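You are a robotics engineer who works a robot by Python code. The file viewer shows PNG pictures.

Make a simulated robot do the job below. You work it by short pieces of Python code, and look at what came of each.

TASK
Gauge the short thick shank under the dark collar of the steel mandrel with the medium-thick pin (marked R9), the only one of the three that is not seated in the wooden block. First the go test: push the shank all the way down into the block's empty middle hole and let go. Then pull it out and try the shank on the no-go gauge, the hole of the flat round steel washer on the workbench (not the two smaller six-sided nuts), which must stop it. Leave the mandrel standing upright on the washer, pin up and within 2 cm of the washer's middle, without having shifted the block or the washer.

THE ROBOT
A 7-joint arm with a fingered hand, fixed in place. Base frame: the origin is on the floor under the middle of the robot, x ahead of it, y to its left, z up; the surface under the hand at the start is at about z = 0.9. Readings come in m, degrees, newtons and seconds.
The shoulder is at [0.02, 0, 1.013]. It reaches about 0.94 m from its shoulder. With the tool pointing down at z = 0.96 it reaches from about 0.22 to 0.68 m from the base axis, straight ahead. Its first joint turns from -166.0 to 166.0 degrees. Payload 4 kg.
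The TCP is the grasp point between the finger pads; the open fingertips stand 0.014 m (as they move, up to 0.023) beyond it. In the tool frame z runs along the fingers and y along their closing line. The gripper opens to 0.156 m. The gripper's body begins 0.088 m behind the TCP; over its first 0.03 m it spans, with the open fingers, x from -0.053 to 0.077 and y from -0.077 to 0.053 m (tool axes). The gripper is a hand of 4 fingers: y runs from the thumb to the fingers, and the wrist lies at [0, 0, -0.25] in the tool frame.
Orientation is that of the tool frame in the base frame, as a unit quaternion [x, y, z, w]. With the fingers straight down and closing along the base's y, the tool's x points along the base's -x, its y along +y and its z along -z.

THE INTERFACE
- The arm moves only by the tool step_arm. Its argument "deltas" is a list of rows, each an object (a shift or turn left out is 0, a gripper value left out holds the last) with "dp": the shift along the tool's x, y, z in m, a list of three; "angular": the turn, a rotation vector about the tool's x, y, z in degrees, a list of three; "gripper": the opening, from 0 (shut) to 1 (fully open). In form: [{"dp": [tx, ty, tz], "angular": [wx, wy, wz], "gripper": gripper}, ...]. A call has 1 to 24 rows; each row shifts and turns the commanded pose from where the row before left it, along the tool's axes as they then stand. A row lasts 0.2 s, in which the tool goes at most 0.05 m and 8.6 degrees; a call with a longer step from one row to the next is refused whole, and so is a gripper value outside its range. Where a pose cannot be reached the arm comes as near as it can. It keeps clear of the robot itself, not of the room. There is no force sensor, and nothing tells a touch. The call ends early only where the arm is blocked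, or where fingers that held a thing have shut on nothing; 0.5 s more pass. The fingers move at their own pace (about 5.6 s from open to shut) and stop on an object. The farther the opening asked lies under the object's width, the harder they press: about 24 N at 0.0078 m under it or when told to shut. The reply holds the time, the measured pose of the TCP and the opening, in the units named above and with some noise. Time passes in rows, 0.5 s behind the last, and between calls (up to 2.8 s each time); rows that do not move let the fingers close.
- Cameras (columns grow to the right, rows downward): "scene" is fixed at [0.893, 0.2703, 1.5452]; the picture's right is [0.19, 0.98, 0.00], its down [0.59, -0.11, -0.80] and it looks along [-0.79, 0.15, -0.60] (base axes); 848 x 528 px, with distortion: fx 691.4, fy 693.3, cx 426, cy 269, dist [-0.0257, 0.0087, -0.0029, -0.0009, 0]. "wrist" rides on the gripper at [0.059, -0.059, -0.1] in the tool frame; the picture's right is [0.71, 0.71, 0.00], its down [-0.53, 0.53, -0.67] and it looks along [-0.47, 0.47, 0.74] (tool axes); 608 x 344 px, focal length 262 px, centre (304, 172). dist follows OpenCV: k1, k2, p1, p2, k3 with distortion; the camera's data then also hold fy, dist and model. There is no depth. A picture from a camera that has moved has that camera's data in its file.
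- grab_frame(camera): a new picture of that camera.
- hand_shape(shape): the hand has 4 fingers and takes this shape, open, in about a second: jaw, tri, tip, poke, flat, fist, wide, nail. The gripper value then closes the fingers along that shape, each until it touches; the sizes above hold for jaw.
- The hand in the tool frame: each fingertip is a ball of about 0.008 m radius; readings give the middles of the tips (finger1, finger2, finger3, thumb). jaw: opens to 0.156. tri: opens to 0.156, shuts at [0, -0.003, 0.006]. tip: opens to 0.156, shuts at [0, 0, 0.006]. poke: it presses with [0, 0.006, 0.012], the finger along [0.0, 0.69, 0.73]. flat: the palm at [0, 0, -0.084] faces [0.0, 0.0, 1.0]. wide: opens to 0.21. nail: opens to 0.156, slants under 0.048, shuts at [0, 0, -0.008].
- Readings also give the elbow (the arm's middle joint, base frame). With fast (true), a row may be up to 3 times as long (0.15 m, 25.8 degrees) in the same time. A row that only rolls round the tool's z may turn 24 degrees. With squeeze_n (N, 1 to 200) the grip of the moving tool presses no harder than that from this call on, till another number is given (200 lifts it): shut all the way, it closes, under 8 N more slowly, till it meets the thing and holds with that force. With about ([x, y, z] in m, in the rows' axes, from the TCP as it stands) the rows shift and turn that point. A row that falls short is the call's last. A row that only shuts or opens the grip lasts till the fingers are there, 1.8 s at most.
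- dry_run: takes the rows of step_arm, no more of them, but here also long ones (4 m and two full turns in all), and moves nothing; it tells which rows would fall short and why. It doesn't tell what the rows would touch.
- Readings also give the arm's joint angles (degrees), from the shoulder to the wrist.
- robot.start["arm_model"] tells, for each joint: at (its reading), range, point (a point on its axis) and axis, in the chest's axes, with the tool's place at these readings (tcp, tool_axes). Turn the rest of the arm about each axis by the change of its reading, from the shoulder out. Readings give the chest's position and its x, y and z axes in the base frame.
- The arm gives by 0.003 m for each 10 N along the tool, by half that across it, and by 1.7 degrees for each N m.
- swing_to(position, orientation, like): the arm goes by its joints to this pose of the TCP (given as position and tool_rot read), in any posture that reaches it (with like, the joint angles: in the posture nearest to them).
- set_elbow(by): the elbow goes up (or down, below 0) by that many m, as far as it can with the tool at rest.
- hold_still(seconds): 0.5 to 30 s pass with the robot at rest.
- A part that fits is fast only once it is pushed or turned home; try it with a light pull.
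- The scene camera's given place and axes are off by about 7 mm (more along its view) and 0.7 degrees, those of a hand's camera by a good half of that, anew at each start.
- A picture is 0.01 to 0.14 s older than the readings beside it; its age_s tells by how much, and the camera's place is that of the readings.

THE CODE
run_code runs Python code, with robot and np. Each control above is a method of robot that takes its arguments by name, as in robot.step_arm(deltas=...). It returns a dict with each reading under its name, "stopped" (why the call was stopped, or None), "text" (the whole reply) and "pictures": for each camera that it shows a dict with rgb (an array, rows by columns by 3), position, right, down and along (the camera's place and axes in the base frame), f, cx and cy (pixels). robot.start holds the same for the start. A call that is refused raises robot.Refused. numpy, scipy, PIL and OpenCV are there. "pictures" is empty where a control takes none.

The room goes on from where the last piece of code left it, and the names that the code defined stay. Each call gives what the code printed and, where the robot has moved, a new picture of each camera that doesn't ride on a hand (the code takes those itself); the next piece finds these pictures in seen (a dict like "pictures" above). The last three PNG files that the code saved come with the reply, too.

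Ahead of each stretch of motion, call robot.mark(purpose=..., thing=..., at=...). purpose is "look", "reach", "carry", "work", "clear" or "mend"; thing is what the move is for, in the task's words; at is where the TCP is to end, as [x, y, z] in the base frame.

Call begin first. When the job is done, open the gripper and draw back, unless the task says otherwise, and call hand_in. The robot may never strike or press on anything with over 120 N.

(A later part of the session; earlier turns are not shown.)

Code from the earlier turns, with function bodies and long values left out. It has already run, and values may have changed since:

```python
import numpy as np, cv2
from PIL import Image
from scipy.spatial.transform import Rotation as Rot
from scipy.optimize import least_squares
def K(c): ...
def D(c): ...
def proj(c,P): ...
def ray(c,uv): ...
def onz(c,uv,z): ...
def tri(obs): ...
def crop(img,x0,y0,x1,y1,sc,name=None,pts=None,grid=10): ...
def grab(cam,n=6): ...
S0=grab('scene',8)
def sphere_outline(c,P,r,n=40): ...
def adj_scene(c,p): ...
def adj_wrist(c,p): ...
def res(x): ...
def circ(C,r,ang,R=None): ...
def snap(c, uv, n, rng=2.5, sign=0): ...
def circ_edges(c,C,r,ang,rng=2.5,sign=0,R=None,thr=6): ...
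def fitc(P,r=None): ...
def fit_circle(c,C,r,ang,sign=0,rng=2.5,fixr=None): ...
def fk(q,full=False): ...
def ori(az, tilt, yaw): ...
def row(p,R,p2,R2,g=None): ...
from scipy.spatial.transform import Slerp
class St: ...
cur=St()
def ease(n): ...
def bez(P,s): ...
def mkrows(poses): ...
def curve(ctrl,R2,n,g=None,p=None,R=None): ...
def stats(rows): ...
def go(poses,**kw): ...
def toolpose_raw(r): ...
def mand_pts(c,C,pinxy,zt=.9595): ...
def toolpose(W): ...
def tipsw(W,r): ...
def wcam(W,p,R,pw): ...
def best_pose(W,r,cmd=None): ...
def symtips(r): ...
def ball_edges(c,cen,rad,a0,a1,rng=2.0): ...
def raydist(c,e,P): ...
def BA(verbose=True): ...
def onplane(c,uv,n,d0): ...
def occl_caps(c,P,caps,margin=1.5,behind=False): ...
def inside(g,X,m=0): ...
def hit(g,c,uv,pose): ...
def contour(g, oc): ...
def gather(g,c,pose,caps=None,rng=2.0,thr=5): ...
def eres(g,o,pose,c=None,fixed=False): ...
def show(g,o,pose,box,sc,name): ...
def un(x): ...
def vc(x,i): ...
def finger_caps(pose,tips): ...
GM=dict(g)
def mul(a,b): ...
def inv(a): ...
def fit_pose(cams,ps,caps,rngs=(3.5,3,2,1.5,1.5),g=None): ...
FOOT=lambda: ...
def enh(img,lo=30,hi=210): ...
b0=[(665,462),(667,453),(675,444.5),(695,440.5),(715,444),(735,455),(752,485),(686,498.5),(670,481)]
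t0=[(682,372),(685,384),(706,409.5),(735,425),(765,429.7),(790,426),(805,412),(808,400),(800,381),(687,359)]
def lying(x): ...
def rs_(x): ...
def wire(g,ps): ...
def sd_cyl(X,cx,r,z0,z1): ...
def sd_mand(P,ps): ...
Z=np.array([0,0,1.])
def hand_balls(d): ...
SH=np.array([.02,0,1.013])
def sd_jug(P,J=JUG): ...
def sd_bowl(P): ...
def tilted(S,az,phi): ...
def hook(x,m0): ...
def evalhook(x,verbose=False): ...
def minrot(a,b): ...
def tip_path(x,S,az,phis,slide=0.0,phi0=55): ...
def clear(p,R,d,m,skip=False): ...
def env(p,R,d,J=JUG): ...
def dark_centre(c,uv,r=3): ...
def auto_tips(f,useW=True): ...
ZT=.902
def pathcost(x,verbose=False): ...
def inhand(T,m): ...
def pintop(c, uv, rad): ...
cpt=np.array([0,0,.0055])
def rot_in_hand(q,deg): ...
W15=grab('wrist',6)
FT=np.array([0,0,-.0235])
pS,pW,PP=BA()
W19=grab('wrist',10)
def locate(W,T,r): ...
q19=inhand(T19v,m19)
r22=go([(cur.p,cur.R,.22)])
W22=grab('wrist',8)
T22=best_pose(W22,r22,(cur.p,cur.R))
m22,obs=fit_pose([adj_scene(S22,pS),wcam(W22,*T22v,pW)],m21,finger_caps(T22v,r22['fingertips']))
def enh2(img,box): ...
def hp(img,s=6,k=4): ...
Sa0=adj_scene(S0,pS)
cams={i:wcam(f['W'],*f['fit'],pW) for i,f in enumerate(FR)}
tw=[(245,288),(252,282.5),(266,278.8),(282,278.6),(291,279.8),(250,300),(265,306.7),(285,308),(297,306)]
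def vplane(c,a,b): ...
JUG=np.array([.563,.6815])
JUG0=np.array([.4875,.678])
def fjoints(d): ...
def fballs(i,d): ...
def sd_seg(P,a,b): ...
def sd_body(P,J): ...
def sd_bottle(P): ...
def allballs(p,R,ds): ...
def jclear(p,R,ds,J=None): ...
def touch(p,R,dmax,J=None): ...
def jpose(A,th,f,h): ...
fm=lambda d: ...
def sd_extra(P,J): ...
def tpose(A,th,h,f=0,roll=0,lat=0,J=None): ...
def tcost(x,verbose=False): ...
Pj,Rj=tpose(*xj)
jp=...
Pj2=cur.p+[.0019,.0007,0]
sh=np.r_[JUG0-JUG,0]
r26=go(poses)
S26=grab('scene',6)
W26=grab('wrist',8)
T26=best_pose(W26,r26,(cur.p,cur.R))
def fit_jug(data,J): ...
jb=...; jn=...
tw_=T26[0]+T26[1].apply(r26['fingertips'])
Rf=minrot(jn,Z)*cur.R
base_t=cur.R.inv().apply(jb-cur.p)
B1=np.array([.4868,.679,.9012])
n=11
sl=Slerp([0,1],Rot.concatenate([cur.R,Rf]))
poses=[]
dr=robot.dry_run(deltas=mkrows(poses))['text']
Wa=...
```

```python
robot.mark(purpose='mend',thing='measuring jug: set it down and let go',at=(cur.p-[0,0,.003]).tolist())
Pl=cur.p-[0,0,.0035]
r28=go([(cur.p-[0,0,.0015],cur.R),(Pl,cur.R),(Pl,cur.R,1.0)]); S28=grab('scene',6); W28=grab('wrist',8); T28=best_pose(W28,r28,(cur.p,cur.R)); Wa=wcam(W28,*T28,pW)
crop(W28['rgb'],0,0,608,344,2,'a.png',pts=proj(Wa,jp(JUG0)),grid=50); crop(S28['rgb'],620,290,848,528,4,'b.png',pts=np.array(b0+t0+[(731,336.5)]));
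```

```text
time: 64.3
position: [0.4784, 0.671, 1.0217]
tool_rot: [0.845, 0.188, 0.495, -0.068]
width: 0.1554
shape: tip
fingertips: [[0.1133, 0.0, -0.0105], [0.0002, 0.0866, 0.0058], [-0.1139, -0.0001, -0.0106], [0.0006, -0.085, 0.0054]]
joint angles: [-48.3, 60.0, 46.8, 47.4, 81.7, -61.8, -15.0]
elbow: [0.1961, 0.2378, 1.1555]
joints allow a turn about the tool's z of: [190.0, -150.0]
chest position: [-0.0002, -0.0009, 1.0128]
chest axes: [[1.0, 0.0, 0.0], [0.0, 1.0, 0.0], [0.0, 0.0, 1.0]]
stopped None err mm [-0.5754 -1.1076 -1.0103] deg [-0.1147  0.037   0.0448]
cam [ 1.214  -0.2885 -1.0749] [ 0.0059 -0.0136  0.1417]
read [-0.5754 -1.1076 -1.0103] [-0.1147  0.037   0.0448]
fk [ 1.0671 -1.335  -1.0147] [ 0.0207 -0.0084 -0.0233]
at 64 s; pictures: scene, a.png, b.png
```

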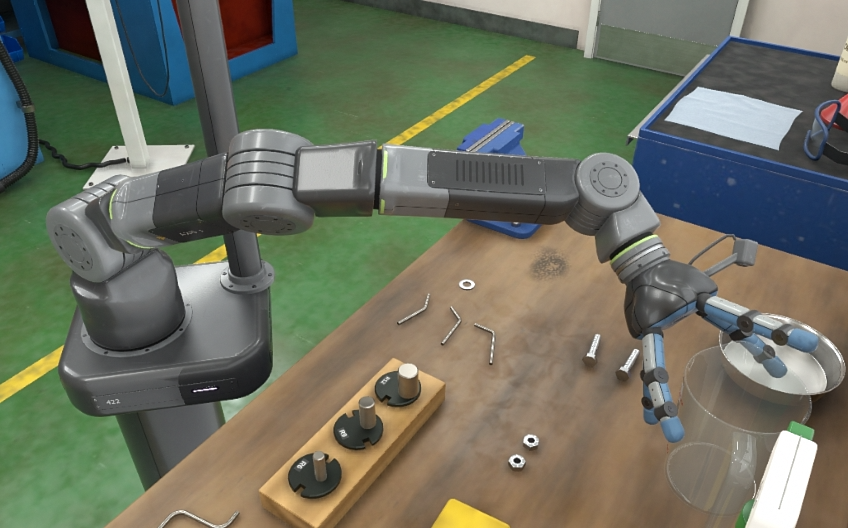

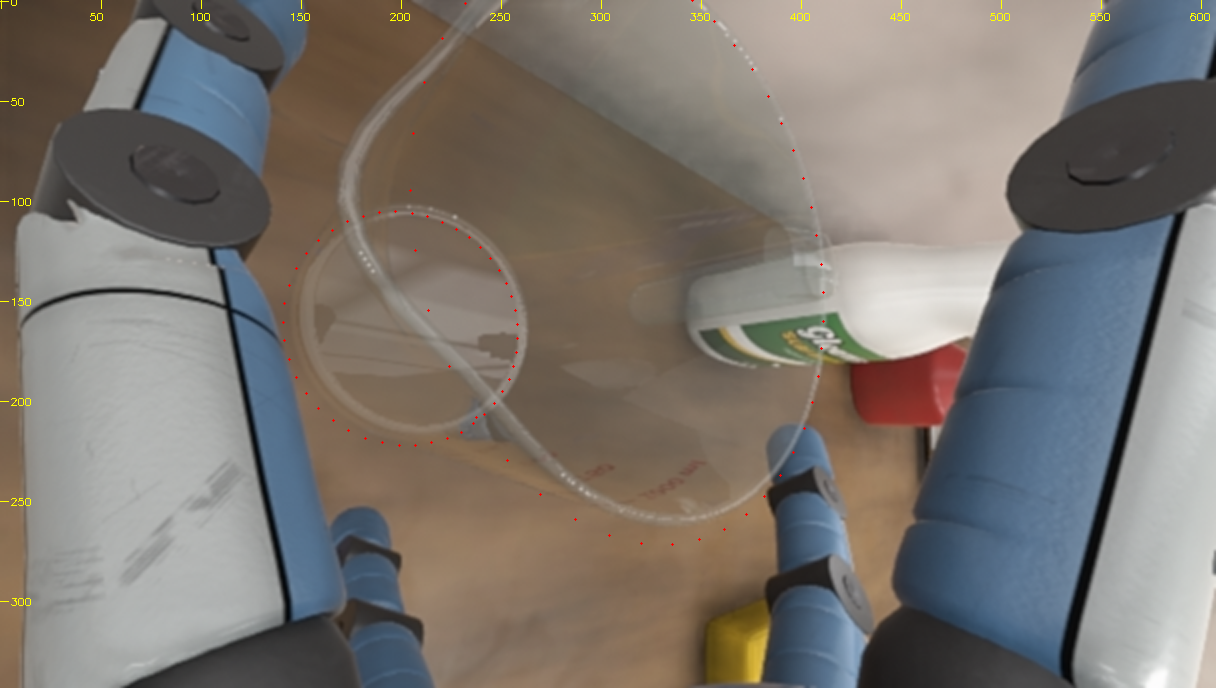

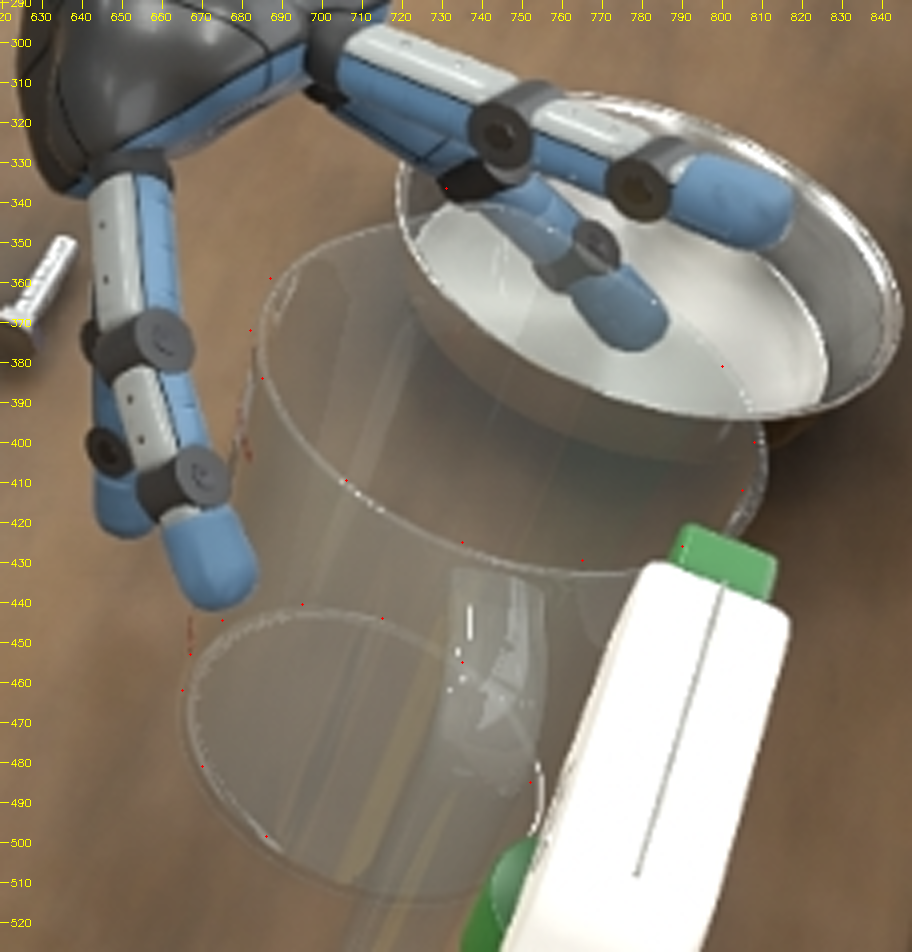

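```python
JUG=np.array([.491,.679])
ms,obs=fit_pose([adj_scene(S28,pS),wcam(W22,*(np.array([.3714,.3147,.9543]),T22[1]),pW)],m22,finger_caps((np.array([.3714,.3147,.9543]),T22[1]),r22['fingertips']))
pin4=ms[0]+ms[1].apply([GM['e'],0,.0155]); print(pin4)
Rv=ori(0,0,180); G4=pin4-Rv.apply(cpt); Pre4=G4+[0,0,.045]
Pmid=np.array([.385,.585,1.105]); Rmid=Slerp([0,1],Rot.concatenate([cur.R,Rv]))(.2)
n=10; sl=Slerp([0,1],Rot.concatenate([cur.R,Rmid]))
seg1=[(bez([cur.p,cur.p-cur.R.apply(Z)*.1,Pmid],s),sl(s**2)) for s in ease(n)]
seg2=curve([Pmid+[-.005,-.1,.02],Pre4+[0,0,.08],Pre4],Rv,22,g=.24,p=Pmid,R=Rmid)
c1=[min(v for k,v in jclear(p,R,[.114,.086,.114,.086]).items() if k!='reach') for p,R in seg1]; c2=[min(v for k,v in jclear(p,R,[.086]*4).items() if k!='reach') for p,R,_ in seg2]
print(np.round(c1,3),min(c2),stats(mkrows(seg1+seg2)))
dr=robot.dry_run(deltas=mkrows(seg1+seg2[1::2]+[(G4,Rv)]))['text']; print(dr)
if dr.startswith('every') and min(c1)>.002 and min(c2)>.015:
    robot.mark(purpose='clear',thing='measuring jug, back in its place',at=Pmid.tolist())
    go(seg1); print(robot.hand_shape(shape='jaw')['text'])
    robot.mark(purpose='reach',thing='steel mandrel (R9) in the middle hole',at=G4.tolist())
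    r29=go(seg2,squeeze_n=200); S29=grab('scene',8); W29=grab('wrist',8); T29=best_pose(W29,r29,(cur.p,cur.R)); T29v=locate(W29,T29,r29)
    m29,obs=fit_pose([adj_scene(S29,pS),wcam(W29,*T29v,pW)],ms,finger_caps(T29v,r29['fingertips'])); inhand(T29v,m29)
    show(GM,obs[1],m29,(120,20,500,200),3,'a.png')
```

```text
collar [0.3749 0.3028 0.9375] axis [ 0.005  -0.0027  1.    ] tilt 0.3 yaw 108.1 foot [0.3748 0.3029 0.9163] 
  sd [0.3753 0.1371 0.4405] [0.182  0.3482 0.9249] dcam [ 0.1622 -0.0879 -0.1729] rms 0.30 [31, 70]
[0.3713 0.3141 0.9531]
[0.008 0.014 0.018 0.022 0.034 0.049 0.063 0.073 0.078 0.08 ] 0.0806265564050494 (np.float64(0.025296862967845096), np.float64(3.677434045671116))
every row is in reach
fingertips at the last pose, as now bent (base frame): [[0.484, 0.313, 0.968], [0.371, 0.227, 0.952], [0.257, 0.313, 0.969], [0.371, 0.398, 0.952]]
time: 66.7
position: [0.3846, 0.584, 1.1052]
tool_rot: [0.899, 0.152, 0.407, -0.057]
width: 0.1555
shape: tip
fingertips: [[0.1122, 0.0004, -0.009], [0.0002, 0.0866, 0.0058], [-0.1139, -0.0001, -0.0106], [0.0006, -0.085, 0.0054]]
joint angles: [-37.9, 40.4, 57.4, 67.3, 99.6, -75.2, -13.0]
elbow: [0.1813, 0.1663, 1.2462]
joints allow a turn about the tool's z of: [180.0, -150.0]
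chest position: [-0.0002, -0.0009, 1.0128]
chest axes: [[1.0, 0.0, 0.0], [0.0, 1.0, 0.0], [0.0, 0.0, 1.0]]
stopped None err mm [-0.4 -1.   0.2] deg [ 0.1939 -0.2967 -0.0309]
time: 67.6
position: [0.3847, 0.5841, 1.1051]
tool_rot: [0.899, 0.152, 0.407, -0.057]
width: 0.1551
shape: jaw
fingertips: [[0.087, 0.0006, 0.0065], [0.0002, 0.0866, 0.0058], [-0.0866, -0.001, 0.0067], [0.0006, -0.085, 0.0054]]
joint angles: [-37.9, 40.4, 57.4, 67.2, 99.6, -75.2, -13.0]
elbow: [0.1813, 0.1663, 1.2462]
chest position: [-0.0002, -0.0009, 1.0128]
chest axes: [[1.0, 0.0, 0.0], [0.0, 1.0, 0.0], [0.0, 0.0, 1.0]]
time: 72.4
position: [0.3709, 0.313, 1.0037]
tool_rot: [1.0, 0.002, -0.001, -0.001]
width: 0.0368
shape: jaw
fingertips: [[0.0273, -0.0005, 0.0061], [-0.0001, 0.0272, 0.007], [-0.0271, -0.0003, 0.0059], [0.0001, -0.0272, 0.0057]]
joint angles: [15.5, 33.7, 78.7, 93.4, 146.7, -81.0, -23.2]
elbow: [0.2104, -0.0127, 1.2794]
joints allow a turn about the tool's z of: [200.0, -170.0]
chest position: [-0.0002, -0.0009, 1.0128]
chest axes: [[1.0, 0.0, 0.0], [0.0, 1.0, 0.0], [0.0, 0.0, 1.0]]
stopped None err mm [-0.3956 -1.0993  0.1018] deg [0.1146 0.1146 0.2292]
cam [-1.8391 -1.5457 -0.5449] [0.0068 0.0588 0.2516]
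read [-0.3956 -1.0993  0.1018] [0.1146 0.1146 0.2292]
fk [-0.5614 -1.3836 -0.9815] [-0.0263  0.146   0.1286]
tool by neighbours [0.3708 0.314  1.0038] [0.409  1.2103 0.7248] 0.241619790142661 49
collar [0.3763 0.3031 0.9391] axis [ 0.0063 -0.0226  0.9997] tilt 1.3 yaw 107.1 foot [0.3762 0.3036 0.9179] 
  sd [0.4479 0.0827 0.5303] [0.2812 0.2552 0.3088] dcam [ 0.581  -0.5478  0.0965] rms 0.34 [83, 53]
pin in tool [2.4037 0.7958 5.5   ] height on pin 58.9 [ 0.0043  0.0221 -0.9997] angle 1.3
at 72 s; pictures: scene, a.png
```

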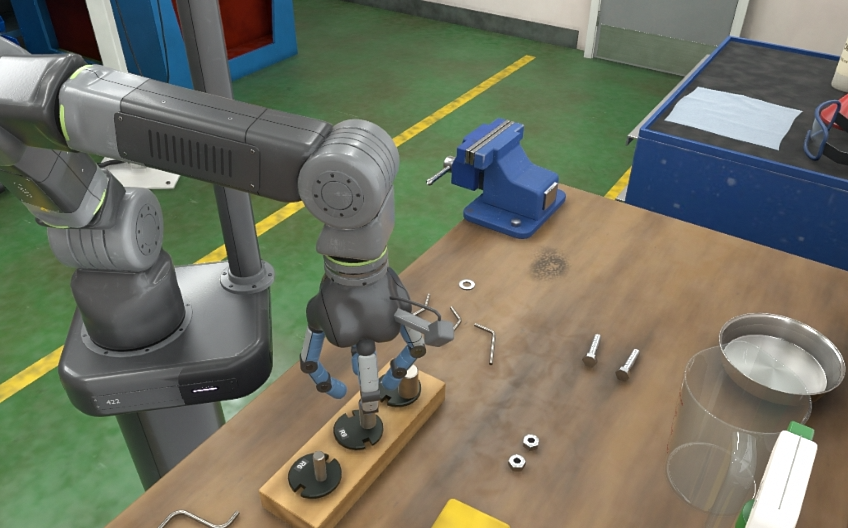

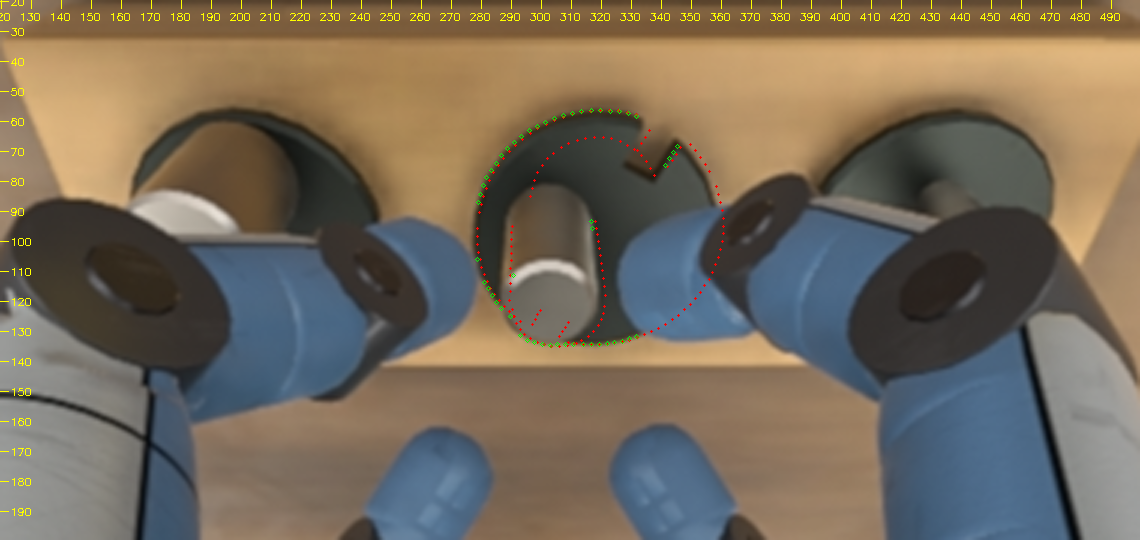

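```python
cur.p=(T29v[0]*2+T29[0])/3
robot.mark(purpose='reach',thing='steel mandrel (R9) in the middle hole',at=G4.tolist())
r30=go(curve([G4],Rv,7)); S30=grab('scene',8); W30=grab('wrist',8); T30=best_pose(W30,r30,(cur.p,cur.R))
m30,obs=fit_pose([adj_scene(S30,pS),wcam(W30,*T30,pW)],ms,finger_caps(T30,r30['fingertips'])); inhand(T30,m30)
print(pintop(W15,(304,177),15),pintop(W30,(304,177),15))
Image.fromarray(np.hstack([crop(W['rgb'],255,70,385,200,5) for W in (W15,W30)])).save('a.png')
```

```text
time: 74.2
position: [0.3713, 0.312, 0.9598]
tool_rot: [1.0, 0.002, -0.001, -0.001]
width: 0.0368
shape: jaw
fingertips: [[0.0273, -0.0005, 0.0061], [-0.0001, 0.0272, 0.007], [-0.0271, -0.0003, 0.0059], [0.0001, -0.0272, 0.0057]]
joint angles: [14.5, 35.9, 76.1, 97.9, 144.0, -75.5, -21.4]
elbow: [0.2222, -0.0151, 1.2714]
joints allow a turn about the tool's z of: [200.0, -170.0]
chest position: [-0.0002, -0.0009, 1.0128]
chest axes: [[1.0, 0.0, 0.0], [0.0, 1.0, 0.0], [0.0, 0.0, 1.0]]
stopped None err mm [ 0.0044 -2.0993  1.2018] deg [0.1146 0.1146 0.2292]
cam [ 0.7442 -0.7418  0.3623] [0.068  0.1268 0.1566]
read [ 0.0044 -2.0993  1.2018] [0.1146 0.1146 0.2292]
fk [-0.0354 -0.7203  0.2785] [-0.023   0.0144  0.2481]
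collar [0.3752 0.3028 0.938 ] axis [-0.0085 -0.0049  1.    ] tilt 0.6 yaw 106.2 foot [0.3754 0.3029 0.9168] 
  sd [0.4106 0.138  0.4766] [0.1852 0.3381 0.987 ] dcam [-0.2746  0.3532  0.2242] rms 0.38 [35, 71]
pin in tool [ 0.2653 -1.2065  5.5   ] height on pin 15.7 [-0.01    0.004  -0.9999] angle 0.6
(array([303.6616, 174.5978]), array([31.2415, 36.7012])) (array([302.4423, 173.8526]), array([31.1593, 37.8704]))
at 74 s; pictures: scene, a.png
```

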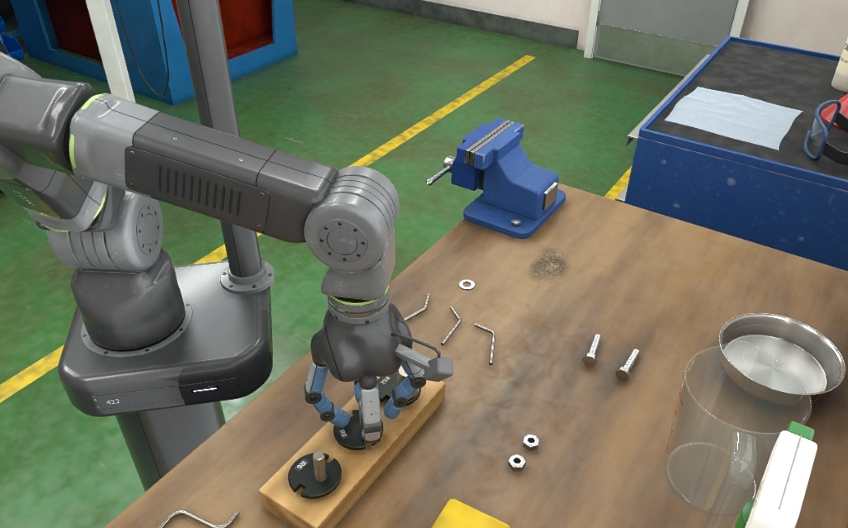

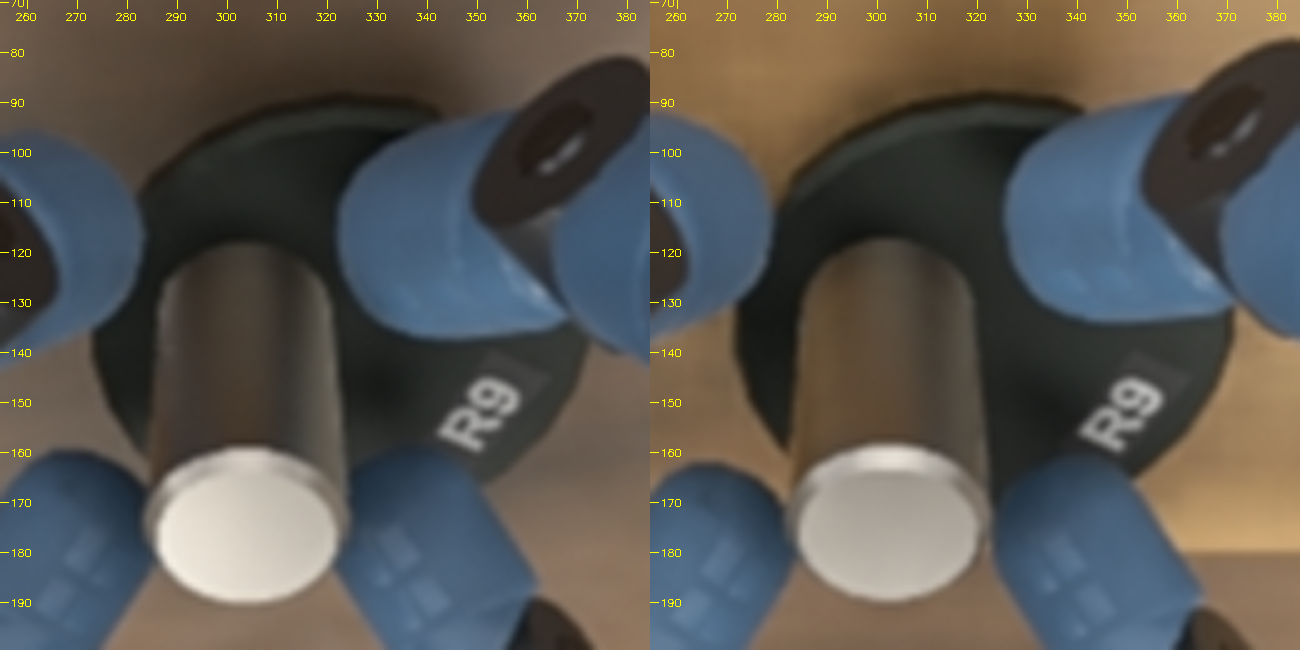

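```python
G5=cur.p+[.0002,.0013,0]
robot.mark(purpose='reach',thing='steel mandrel (R9) in the middle hole',at=G5.tolist())
r31=go([(G5,Rv,.2),(G5,Rv,.088)])
tp_=abs(np.array(r31['fingertips'])[:,:2]).max(1)
if tp_.std()<.0012 and .015<r31['width']<.021:
    robot.mark(purpose='work',thing='pull mandrel R9 out of the middle hole',at=(G5+[0,0,.026]).tolist())
    r32=go(curve([G5+[0,0,.026]],Rv,8)); S32=grab('scene',8); W32=grab('wrist',8); T32=best_pose(W32,r32,(cur.p,cur.R)); T32v=locate(W32,T32,r32)
    m32,obs=fit_pose([adj_scene(S32,pS),wcam(W32,*T32v,pW)],mul(T32v,q19),finger_caps(T32v,r32['fingertips'])); q32=inhand(T32v,m32)
    Image.fromarray(np.hstack([crop(W['rgb'],255,70,385,200,5) for W in (W19,W32)])).save('a.png')
def shift(Sx,box):
    x0,y0,x1,y1=box; a=S0['fl'][y0:y1,x0:x1].mean(2).astype(np.float32); b=Sx['fl'][y0:y1,x0:x1].mean(2).astype(np.float32)
    M=np.eye(2,3,dtype=np.float32); cc,M=cv2.findTransformECC(a,b,M,cv2.MOTION_TRANSLATION); return round(cc,3),M[:,2]
print('block corner',shift(S32,(250,475,285,515)),shift(S32,(428,372,455,410)))
Wsh=fit_circle(Sa0,onz(Sa0,(466.6,283.8),.904)[0],.012,np.arange(0,360,6),-1); print('washer',Wsh[:3])
```

```text
time: 76.0
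position: [0.3714, 0.3148, 0.9595]
tool_rot: [1.0, 0.002, -0.001, -0.001]
width: 0.0196
shape: jaw
fingertips: [[0.0139, -0.0004, 0.0041], [0.0003, 0.0133, 0.0038], [-0.0126, 0.0005, 0.0038], [-0.0001, -0.014, 0.004]]
joint angles: [14.0, 36.2, 75.8, 97.6, 143.9, -75.5, -21.3]
elbow: [0.2202, -0.0127, 1.27]
joints allow a turn about the tool's z of: [200.0, -170.0]
chest position: [-0.0002, -0.0009, 1.0128]
chest axes: [[1.0, 0.0, 0.0], [0.0, 1.0, 0.0], [0.0, 0.0, 1.0]]
stopped None err mm [-0.0956 -0.5993  0.9018] deg [0.1146 0.1146 0.2292]
time: 78.0
position: [0.3714, 0.3157, 0.9839]
tool_rot: [1.0, 0.002, -0.001, -0.002]
width: 0.0183
shape: jaw
fingertips: [[0.0141, -0.0005, 0.0049], [-0.0002, 0.0136, 0.0053], [-0.0141, 0.0003, 0.0047], [0.0003, -0.0134, 0.0047]]
joint angles: [14.7, 34.9, 77.5, 95.1, 145.5, -78.7, -22.3]
elbow: [0.2183, -0.0115, 1.2753]
joints allow a turn about the tool's z of: [200.0, -170.0]
chest position: [-0.0002, -0.0009, 1.0128]
chest axes: [[1.0, 0.0, 0.0], [0.0, 1.0, 0.0], [0.0, 0.0, 1.0]]
stopped None err mm [-0.0956  0.3007 -0.6982] deg [0.2292 0.1146 0.2292]
cam [0.9219 0.6714 0.0499] [0.1319 0.0816 0.2528]
read [-0.0956  0.3007 -0.6982] [0.2292 0.1146 0.2292]
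fk [-0.3722 -0.2247 -1.0455] [0.0653 0.2026 0.1805]
tool by neighbours [0.3711 0.316  0.9844] [-0.5509  0.3267  0.3247] 0.2234678890633751 77
collar [0.3743 0.3045 0.9638] axis [ 0.0284 -0.0301  0.9991] tilt 2.4 yaw 107.5 foot [0.3737 0.3052 0.9426] 
  sd [0.3766 0.1015 0.4435] [0.1953 0.4509 0.5258] dcam [ 0.1289 -0.4414  0.1065] rms 0.32 [56, 37]
pin in tool [0.0494 0.5446 5.5   ] height on pin 14.7 [ 0.0259  0.0278 -0.9993] angle 2.2
block corner (0.997, array([ 0.0361, -0.0281], dtype=float32)) (0.993, array([-0.0559,  0.1324], dtype=float32))
washer (array([0.1026, 0.498 , 0.904 ]), np.float64(0.011642241283401607), np.float64(0.0002492462762597326))
at 78 s; pictures: scene, a.png
```

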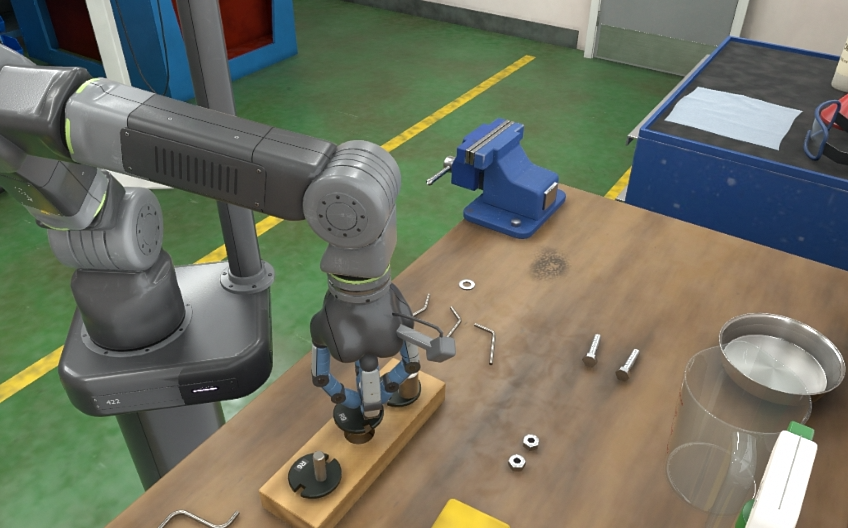

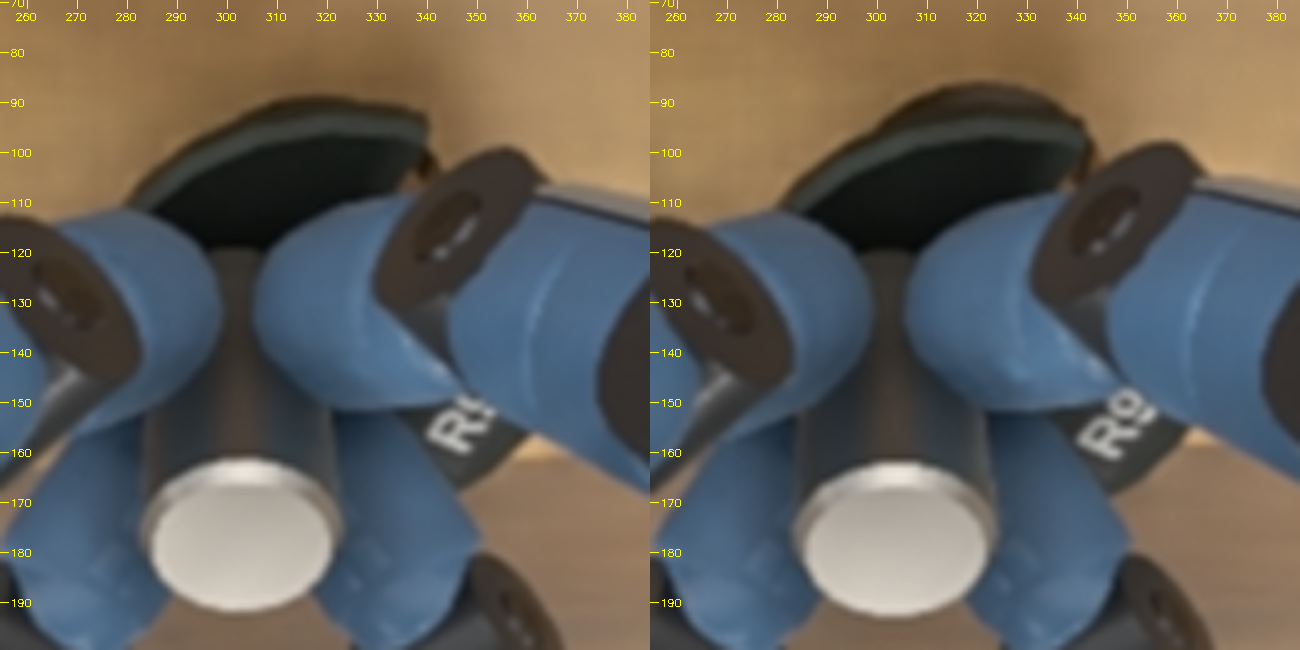

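```python
cur.p,cur.R=T32v[0].copy(),T32[1]
foot_t=q32[0]+q32[1].apply(FT); axis_t=np.array([.016,.02,-1.]); print(foot_t)
Rw=ori(0,0,215); Rw=minrot(Rw.apply(axis_t),Z)*Rw
Pw=Wsh[0]+[0,0,.055]-Rw.apply(foot_t)
poses=curve([cur.p+[0,0,.10],cur.p+[-.02,.015,.11],Pw+[.03,-.02,.05],Pw],Rw,18)
cl=[]
for p,R,_ in poses:
    m=mul((p,R),q32); pts=np.vstack([circ(PP['R12']+[0,0,z],.012,np.arange(0,360,30)) for z in (.001,-.015,-.03)]); cl.append(round(sd_mand(pts,m).min(),3))
print(cl,max(p[2] for p,R,_ in poses),stats(mkrows(poses)))
dr=robot.dry_run(deltas=mkrows(poses+[(Pw-[0,0,.056],Rw)]))['text']; print(dr)
if dr.startswith('every') and min(cl)>.02:
    robot.mark(purpose='carry',thing='steel mandrel (R9) to the flat round steel washer',at=(Pw-[0,0,.055]).tolist())
    r33=go(poses); S33=grab('scene',10); W33=grab('wrist',10); T33=best_pose(W33,r33,(cur.p,cur.R)); Wa=wcam(W33,*T33,pW)
    m33,obs=fit_pose([adj_scene(S33,pS),Wa],mul(T33,q32),finger_caps(T33,r33['fingertips'])); q33=inhand(T33,m33)
    crop(W33['rgb'],230,30,400,200,6,'a.png',pts=proj(Wa,circ(Wsh[0],Wsh[1],np.arange(0,360,10)))); show(GM,obs[0],m33,(425,200,515,300),10,'b.png')
```

```text
[0.0026 0.0109 0.044 ]
[np.float64(0.036), np.float64(0.036), np.float64(0.037), np.float64(0.042), np.float64(0.045), np.float64(0.046), np.float64(0.048), np.float64(0.051), np.float64(0.053), np.float64(0.071), np.float64(0.103), np.float64(0.137), np.float64(0.169), np.float64(0.194), np.float64(0.21), np.float64(0.22), np.float64(0.224), np.float64(0.225)] 1.0688606868284394 (np.float64(0.046567051484215694), np.float64(3.0230224055069885))
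every row is in reach
fingertips at the last pose, as now bent (base frame): [[0.106, 0.514, 0.94], [0.103, 0.494, 0.94], [0.083, 0.498, 0.94], [0.087, 0.517, 0.94]]
time: 82.0
position: [0.0943, 0.5068, 1.0022]
tool_rot: [0.954, 0.298, 0.009, 0.009]
width: 0.0181
shape: jaw
fingertips: [[0.0141, -0.0005, 0.0049], [-0.0002, 0.0136, 0.0053], [-0.0144, 0.001, 0.0053], [0.0003, -0.0134, 0.0047]]
joint angles: [-34.6, 40.6, 74.3, 83.1, 139.9, -86.2, -16.5]
elbow: [0.1788, 0.1556, 1.2536]
joints allow a turn about the tool's z of: [200.0, -170.0]
chest position: [-0.0002, -0.0009, 1.0128]
chest axes: [[1.0, 0.0, 0.0], [0.0, 1.0, 0.0], [0.0, 0.0, 1.0]]
stopped None err mm [ 1.0892  1.0297 -0.5659] deg [-0.2572  0.1124 -0.3092]
cam [ 0.7292  1.7377 -0.2086] [-0.0556  0.0409 -0.262 ]
read [ 1.0892  1.0297 -0.5659] [-0.2572  0.1124 -0.3092]
fk [ 1.6287  0.4654 -1.0132] [-0.1641  0.0014 -0.2602]
collar [0.1041 0.4991 0.9808] axis [ 0.0257 -0.0177  0.9995] tilt 1.8 yaw 141.8 foot [0.1035 0.4995 0.9596] 
  sd [0.609  0.2016 0.4427] [0.2206 0.2117 0.3564] dcam [ 0.4487 -0.228  -0.5376] rms 0.36 [101, 43]
pin in tool [0.1689 0.8186 5.5   ] height on pin 15.5 [ 0.0247  0.051  -0.9984] angle 3.2
at 82 s; pictures: scene, a.png, b.png
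```

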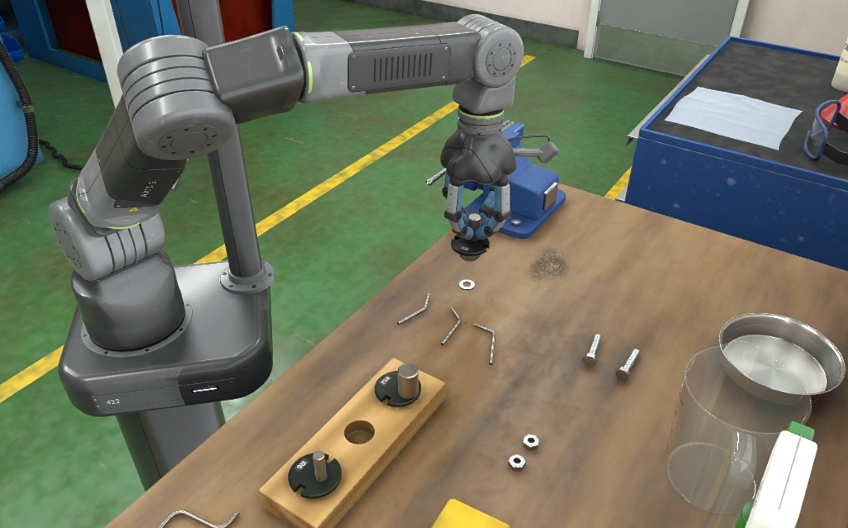

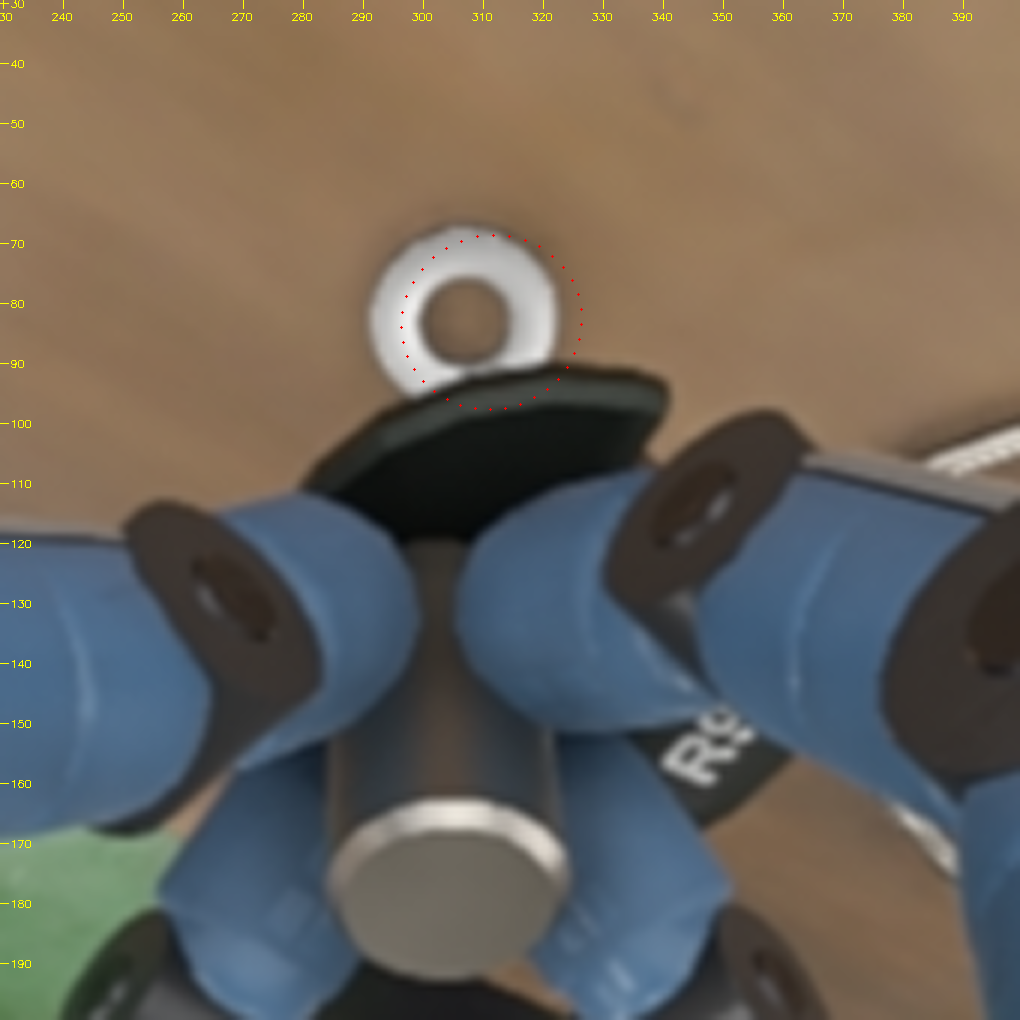

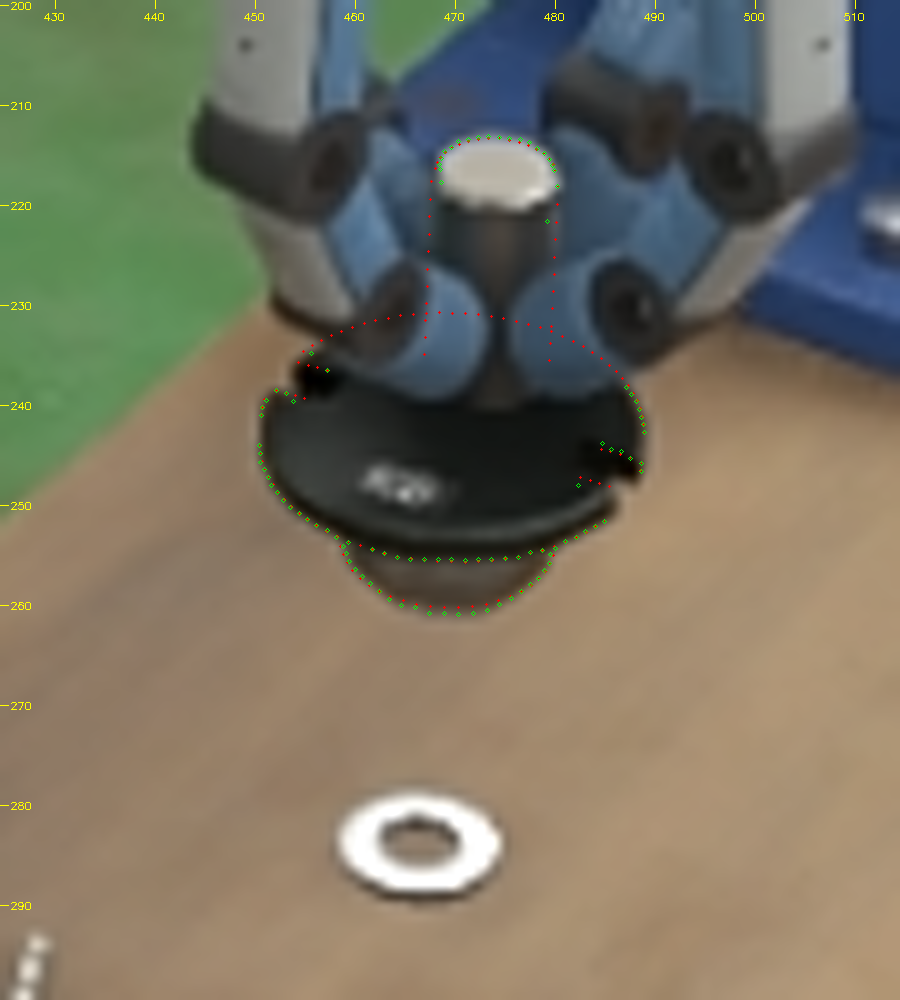

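```python
Ww=fit_circle(Wa,onz(Wa,(307,82.5),.903)[0],.012,np.arange(-30,200,5),-1); print(Ww[:3])
uvw=proj(Wa,Ww[0])[0]; uvs=proj(Sa0,Wsh[0])[0]; print(uvw,uvs)
WC,e=tri([(Wa,uvw),(Sa0,uvs)]); print('washer',WC,e)
print('foot',m33[0]+m33[1].apply(FT),'| by q32',T33[0]+T33[1].apply(foot_t))
print(pintop(W30,(304,177),15),pintop(W32,(304,179),15),pintop(W33,(304,179),15))
crop(W33['rgb'],0,0,608,344,2,'a.png',grid=50,pts=proj(Wa,np.array([PP[k] for k in('w2a','w2b','w2c','w3a','w3b','w3c')])));
Image.fromarray(np.hstack([crop(W['rgb'],270,80,370,200,5) for W in (W30,W32,W33)])).save('b.png')
```

```text
(array([0.0991, 0.4987, 0.903 ]), np.float64(0.011915655098668), np.float64(0.00010307024680048698))
[306.8216  83.3184] [466.4564 283.8092]
washer [0.0993 0.4986 0.9017] [array([ 0.2, -0.6]), array([-0.3, -0.2])]
foot [0.1035 0.4995 0.9574] | by q32 [0.1037 0.499  0.9584]
(array([302.4423, 173.8526]), array([31.1593, 37.8704])) (array([303.4401, 177.3537]), array([30.9918, 37.1836])) (array([304.3646, 177.6741]), array([30.3541, 39.2999]))
at 82 s; pictures: a.png, b.png
```

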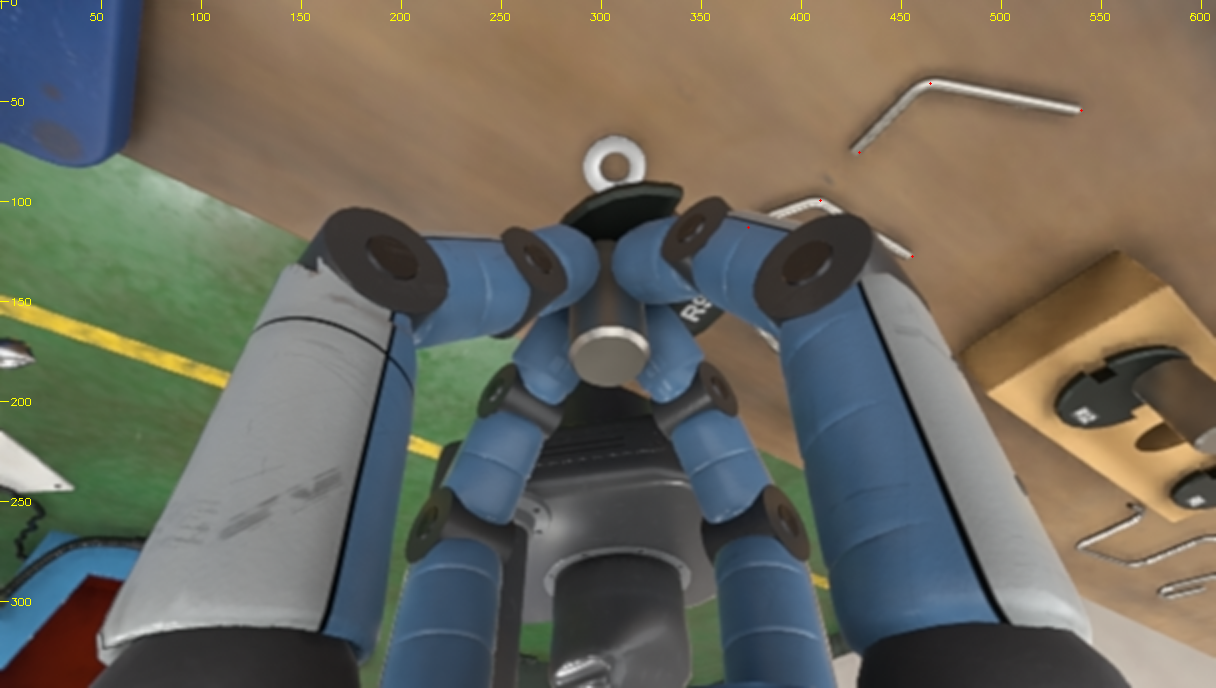

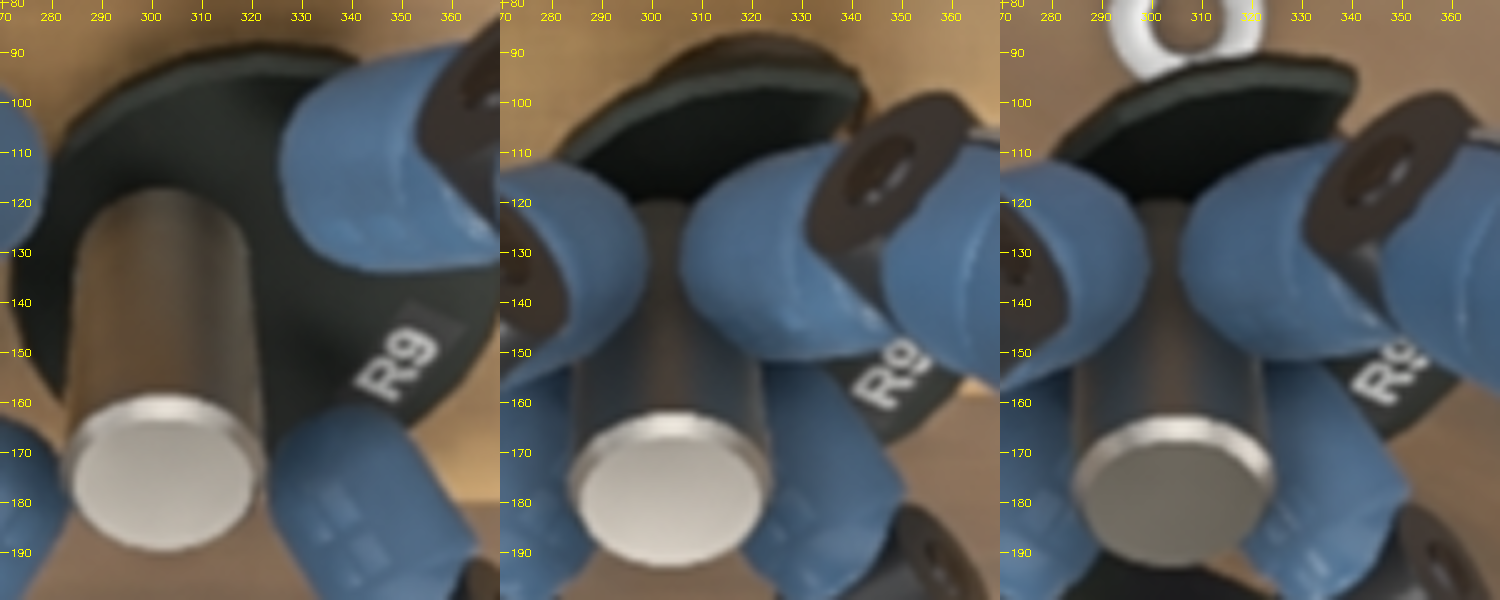

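```python
cur.p,cur.R=T33[0].copy(),T33[1]
foot_t=q33[0]+q33[1].apply(FT); Rw=minrot(np.array([.018,-.014,1]),Z)*cur.R
Pw=np.array([.0991,.4987,.905+.003])-Rw.apply(foot_t)
robot.mark(purpose='carry',thing='steel mandrel (R9) to the flat round steel washer',at=(Pw-[0,0,.003]).tolist())
r34=go(curve([Pw+[0,0,.02],Pw],Rw,8)); S34=grab('scene',10); W34=grab('wrist',10); T34=best_pose(W34,r34,(cur.p,cur.R)); Wa=wcam(W34,*T34,pW)
m34,obs=fit_pose([adj_scene(S34,pS),Wa],mul(T34,q33),finger_caps(T34,r34['fingertips'])); q34=inhand(T34,m34); print('foot',m34[0]+m34[1].apply(FT))
crop(W34['rgb'],230,50,400,200,6,'a.png'); show(GM,obs[0],m34,(430,225,505,305),12,'b.png')
```

```text
time: 84.0
position: [0.0908, 0.5066, 0.952]
tool_rot: [0.954, 0.297, 0.018, 0.019]
width: 0.0179
shape: jaw
fingertips: [[0.0141, -0.0005, 0.0049], [-0.0002, 0.0136, 0.0053], [-0.014, 0.0004, 0.0048], [0.0003, -0.0134, 0.0047]]
joint angles: [-36.1, 42.8, 71.4, 88.2, 136.9, -81.1, -13.4]
elbow: [0.1847, 0.1658, 1.2451]
joints allow a turn about the tool's z of: [200.0, -170.0]
chest position: [-0.0002, -0.0009, 1.0128]
chest axes: [[1.0, 0.0, 0.0], [0.0, 1.0, 0.0], [0.0, 0.0, 1.0]]
stopped None err mm [ 1.5985 -0.0341 -0.5357] deg [-0.08   -0.2366 -0.1432]
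cam [ 0.6538 -0.1965 -1.0786] [ 0.1116 -0.2745  0.0011]
read [ 1.5985 -0.0341 -0.5357] [-0.08   -0.2366 -0.1432]
fk [ 0.344  -1.0452 -1.6966] [ 0.0167 -0.3452  0.0608]
collar [0.1001 0.4983 0.9303] axis [-0.0014  0.0018  1.    ] tilt 0.1 yaw 141.1 foot [0.1002 0.4983 0.9091] 
  sd [0.5945 0.2002 0.4663] [0.2229 0.1991 0.3505] dcam [ 0.4395 -0.1747 -0.5552] rms 0.36 [103, 47]
pin in tool [0.2917 0.5073 5.5   ] height on pin 15.7 [ 0.0246  0.0438 -0.9987] angle 2.9
foot [0.1002 0.4983 0.9068]
at 84 s; pictures: scene, a.png, b.png
```

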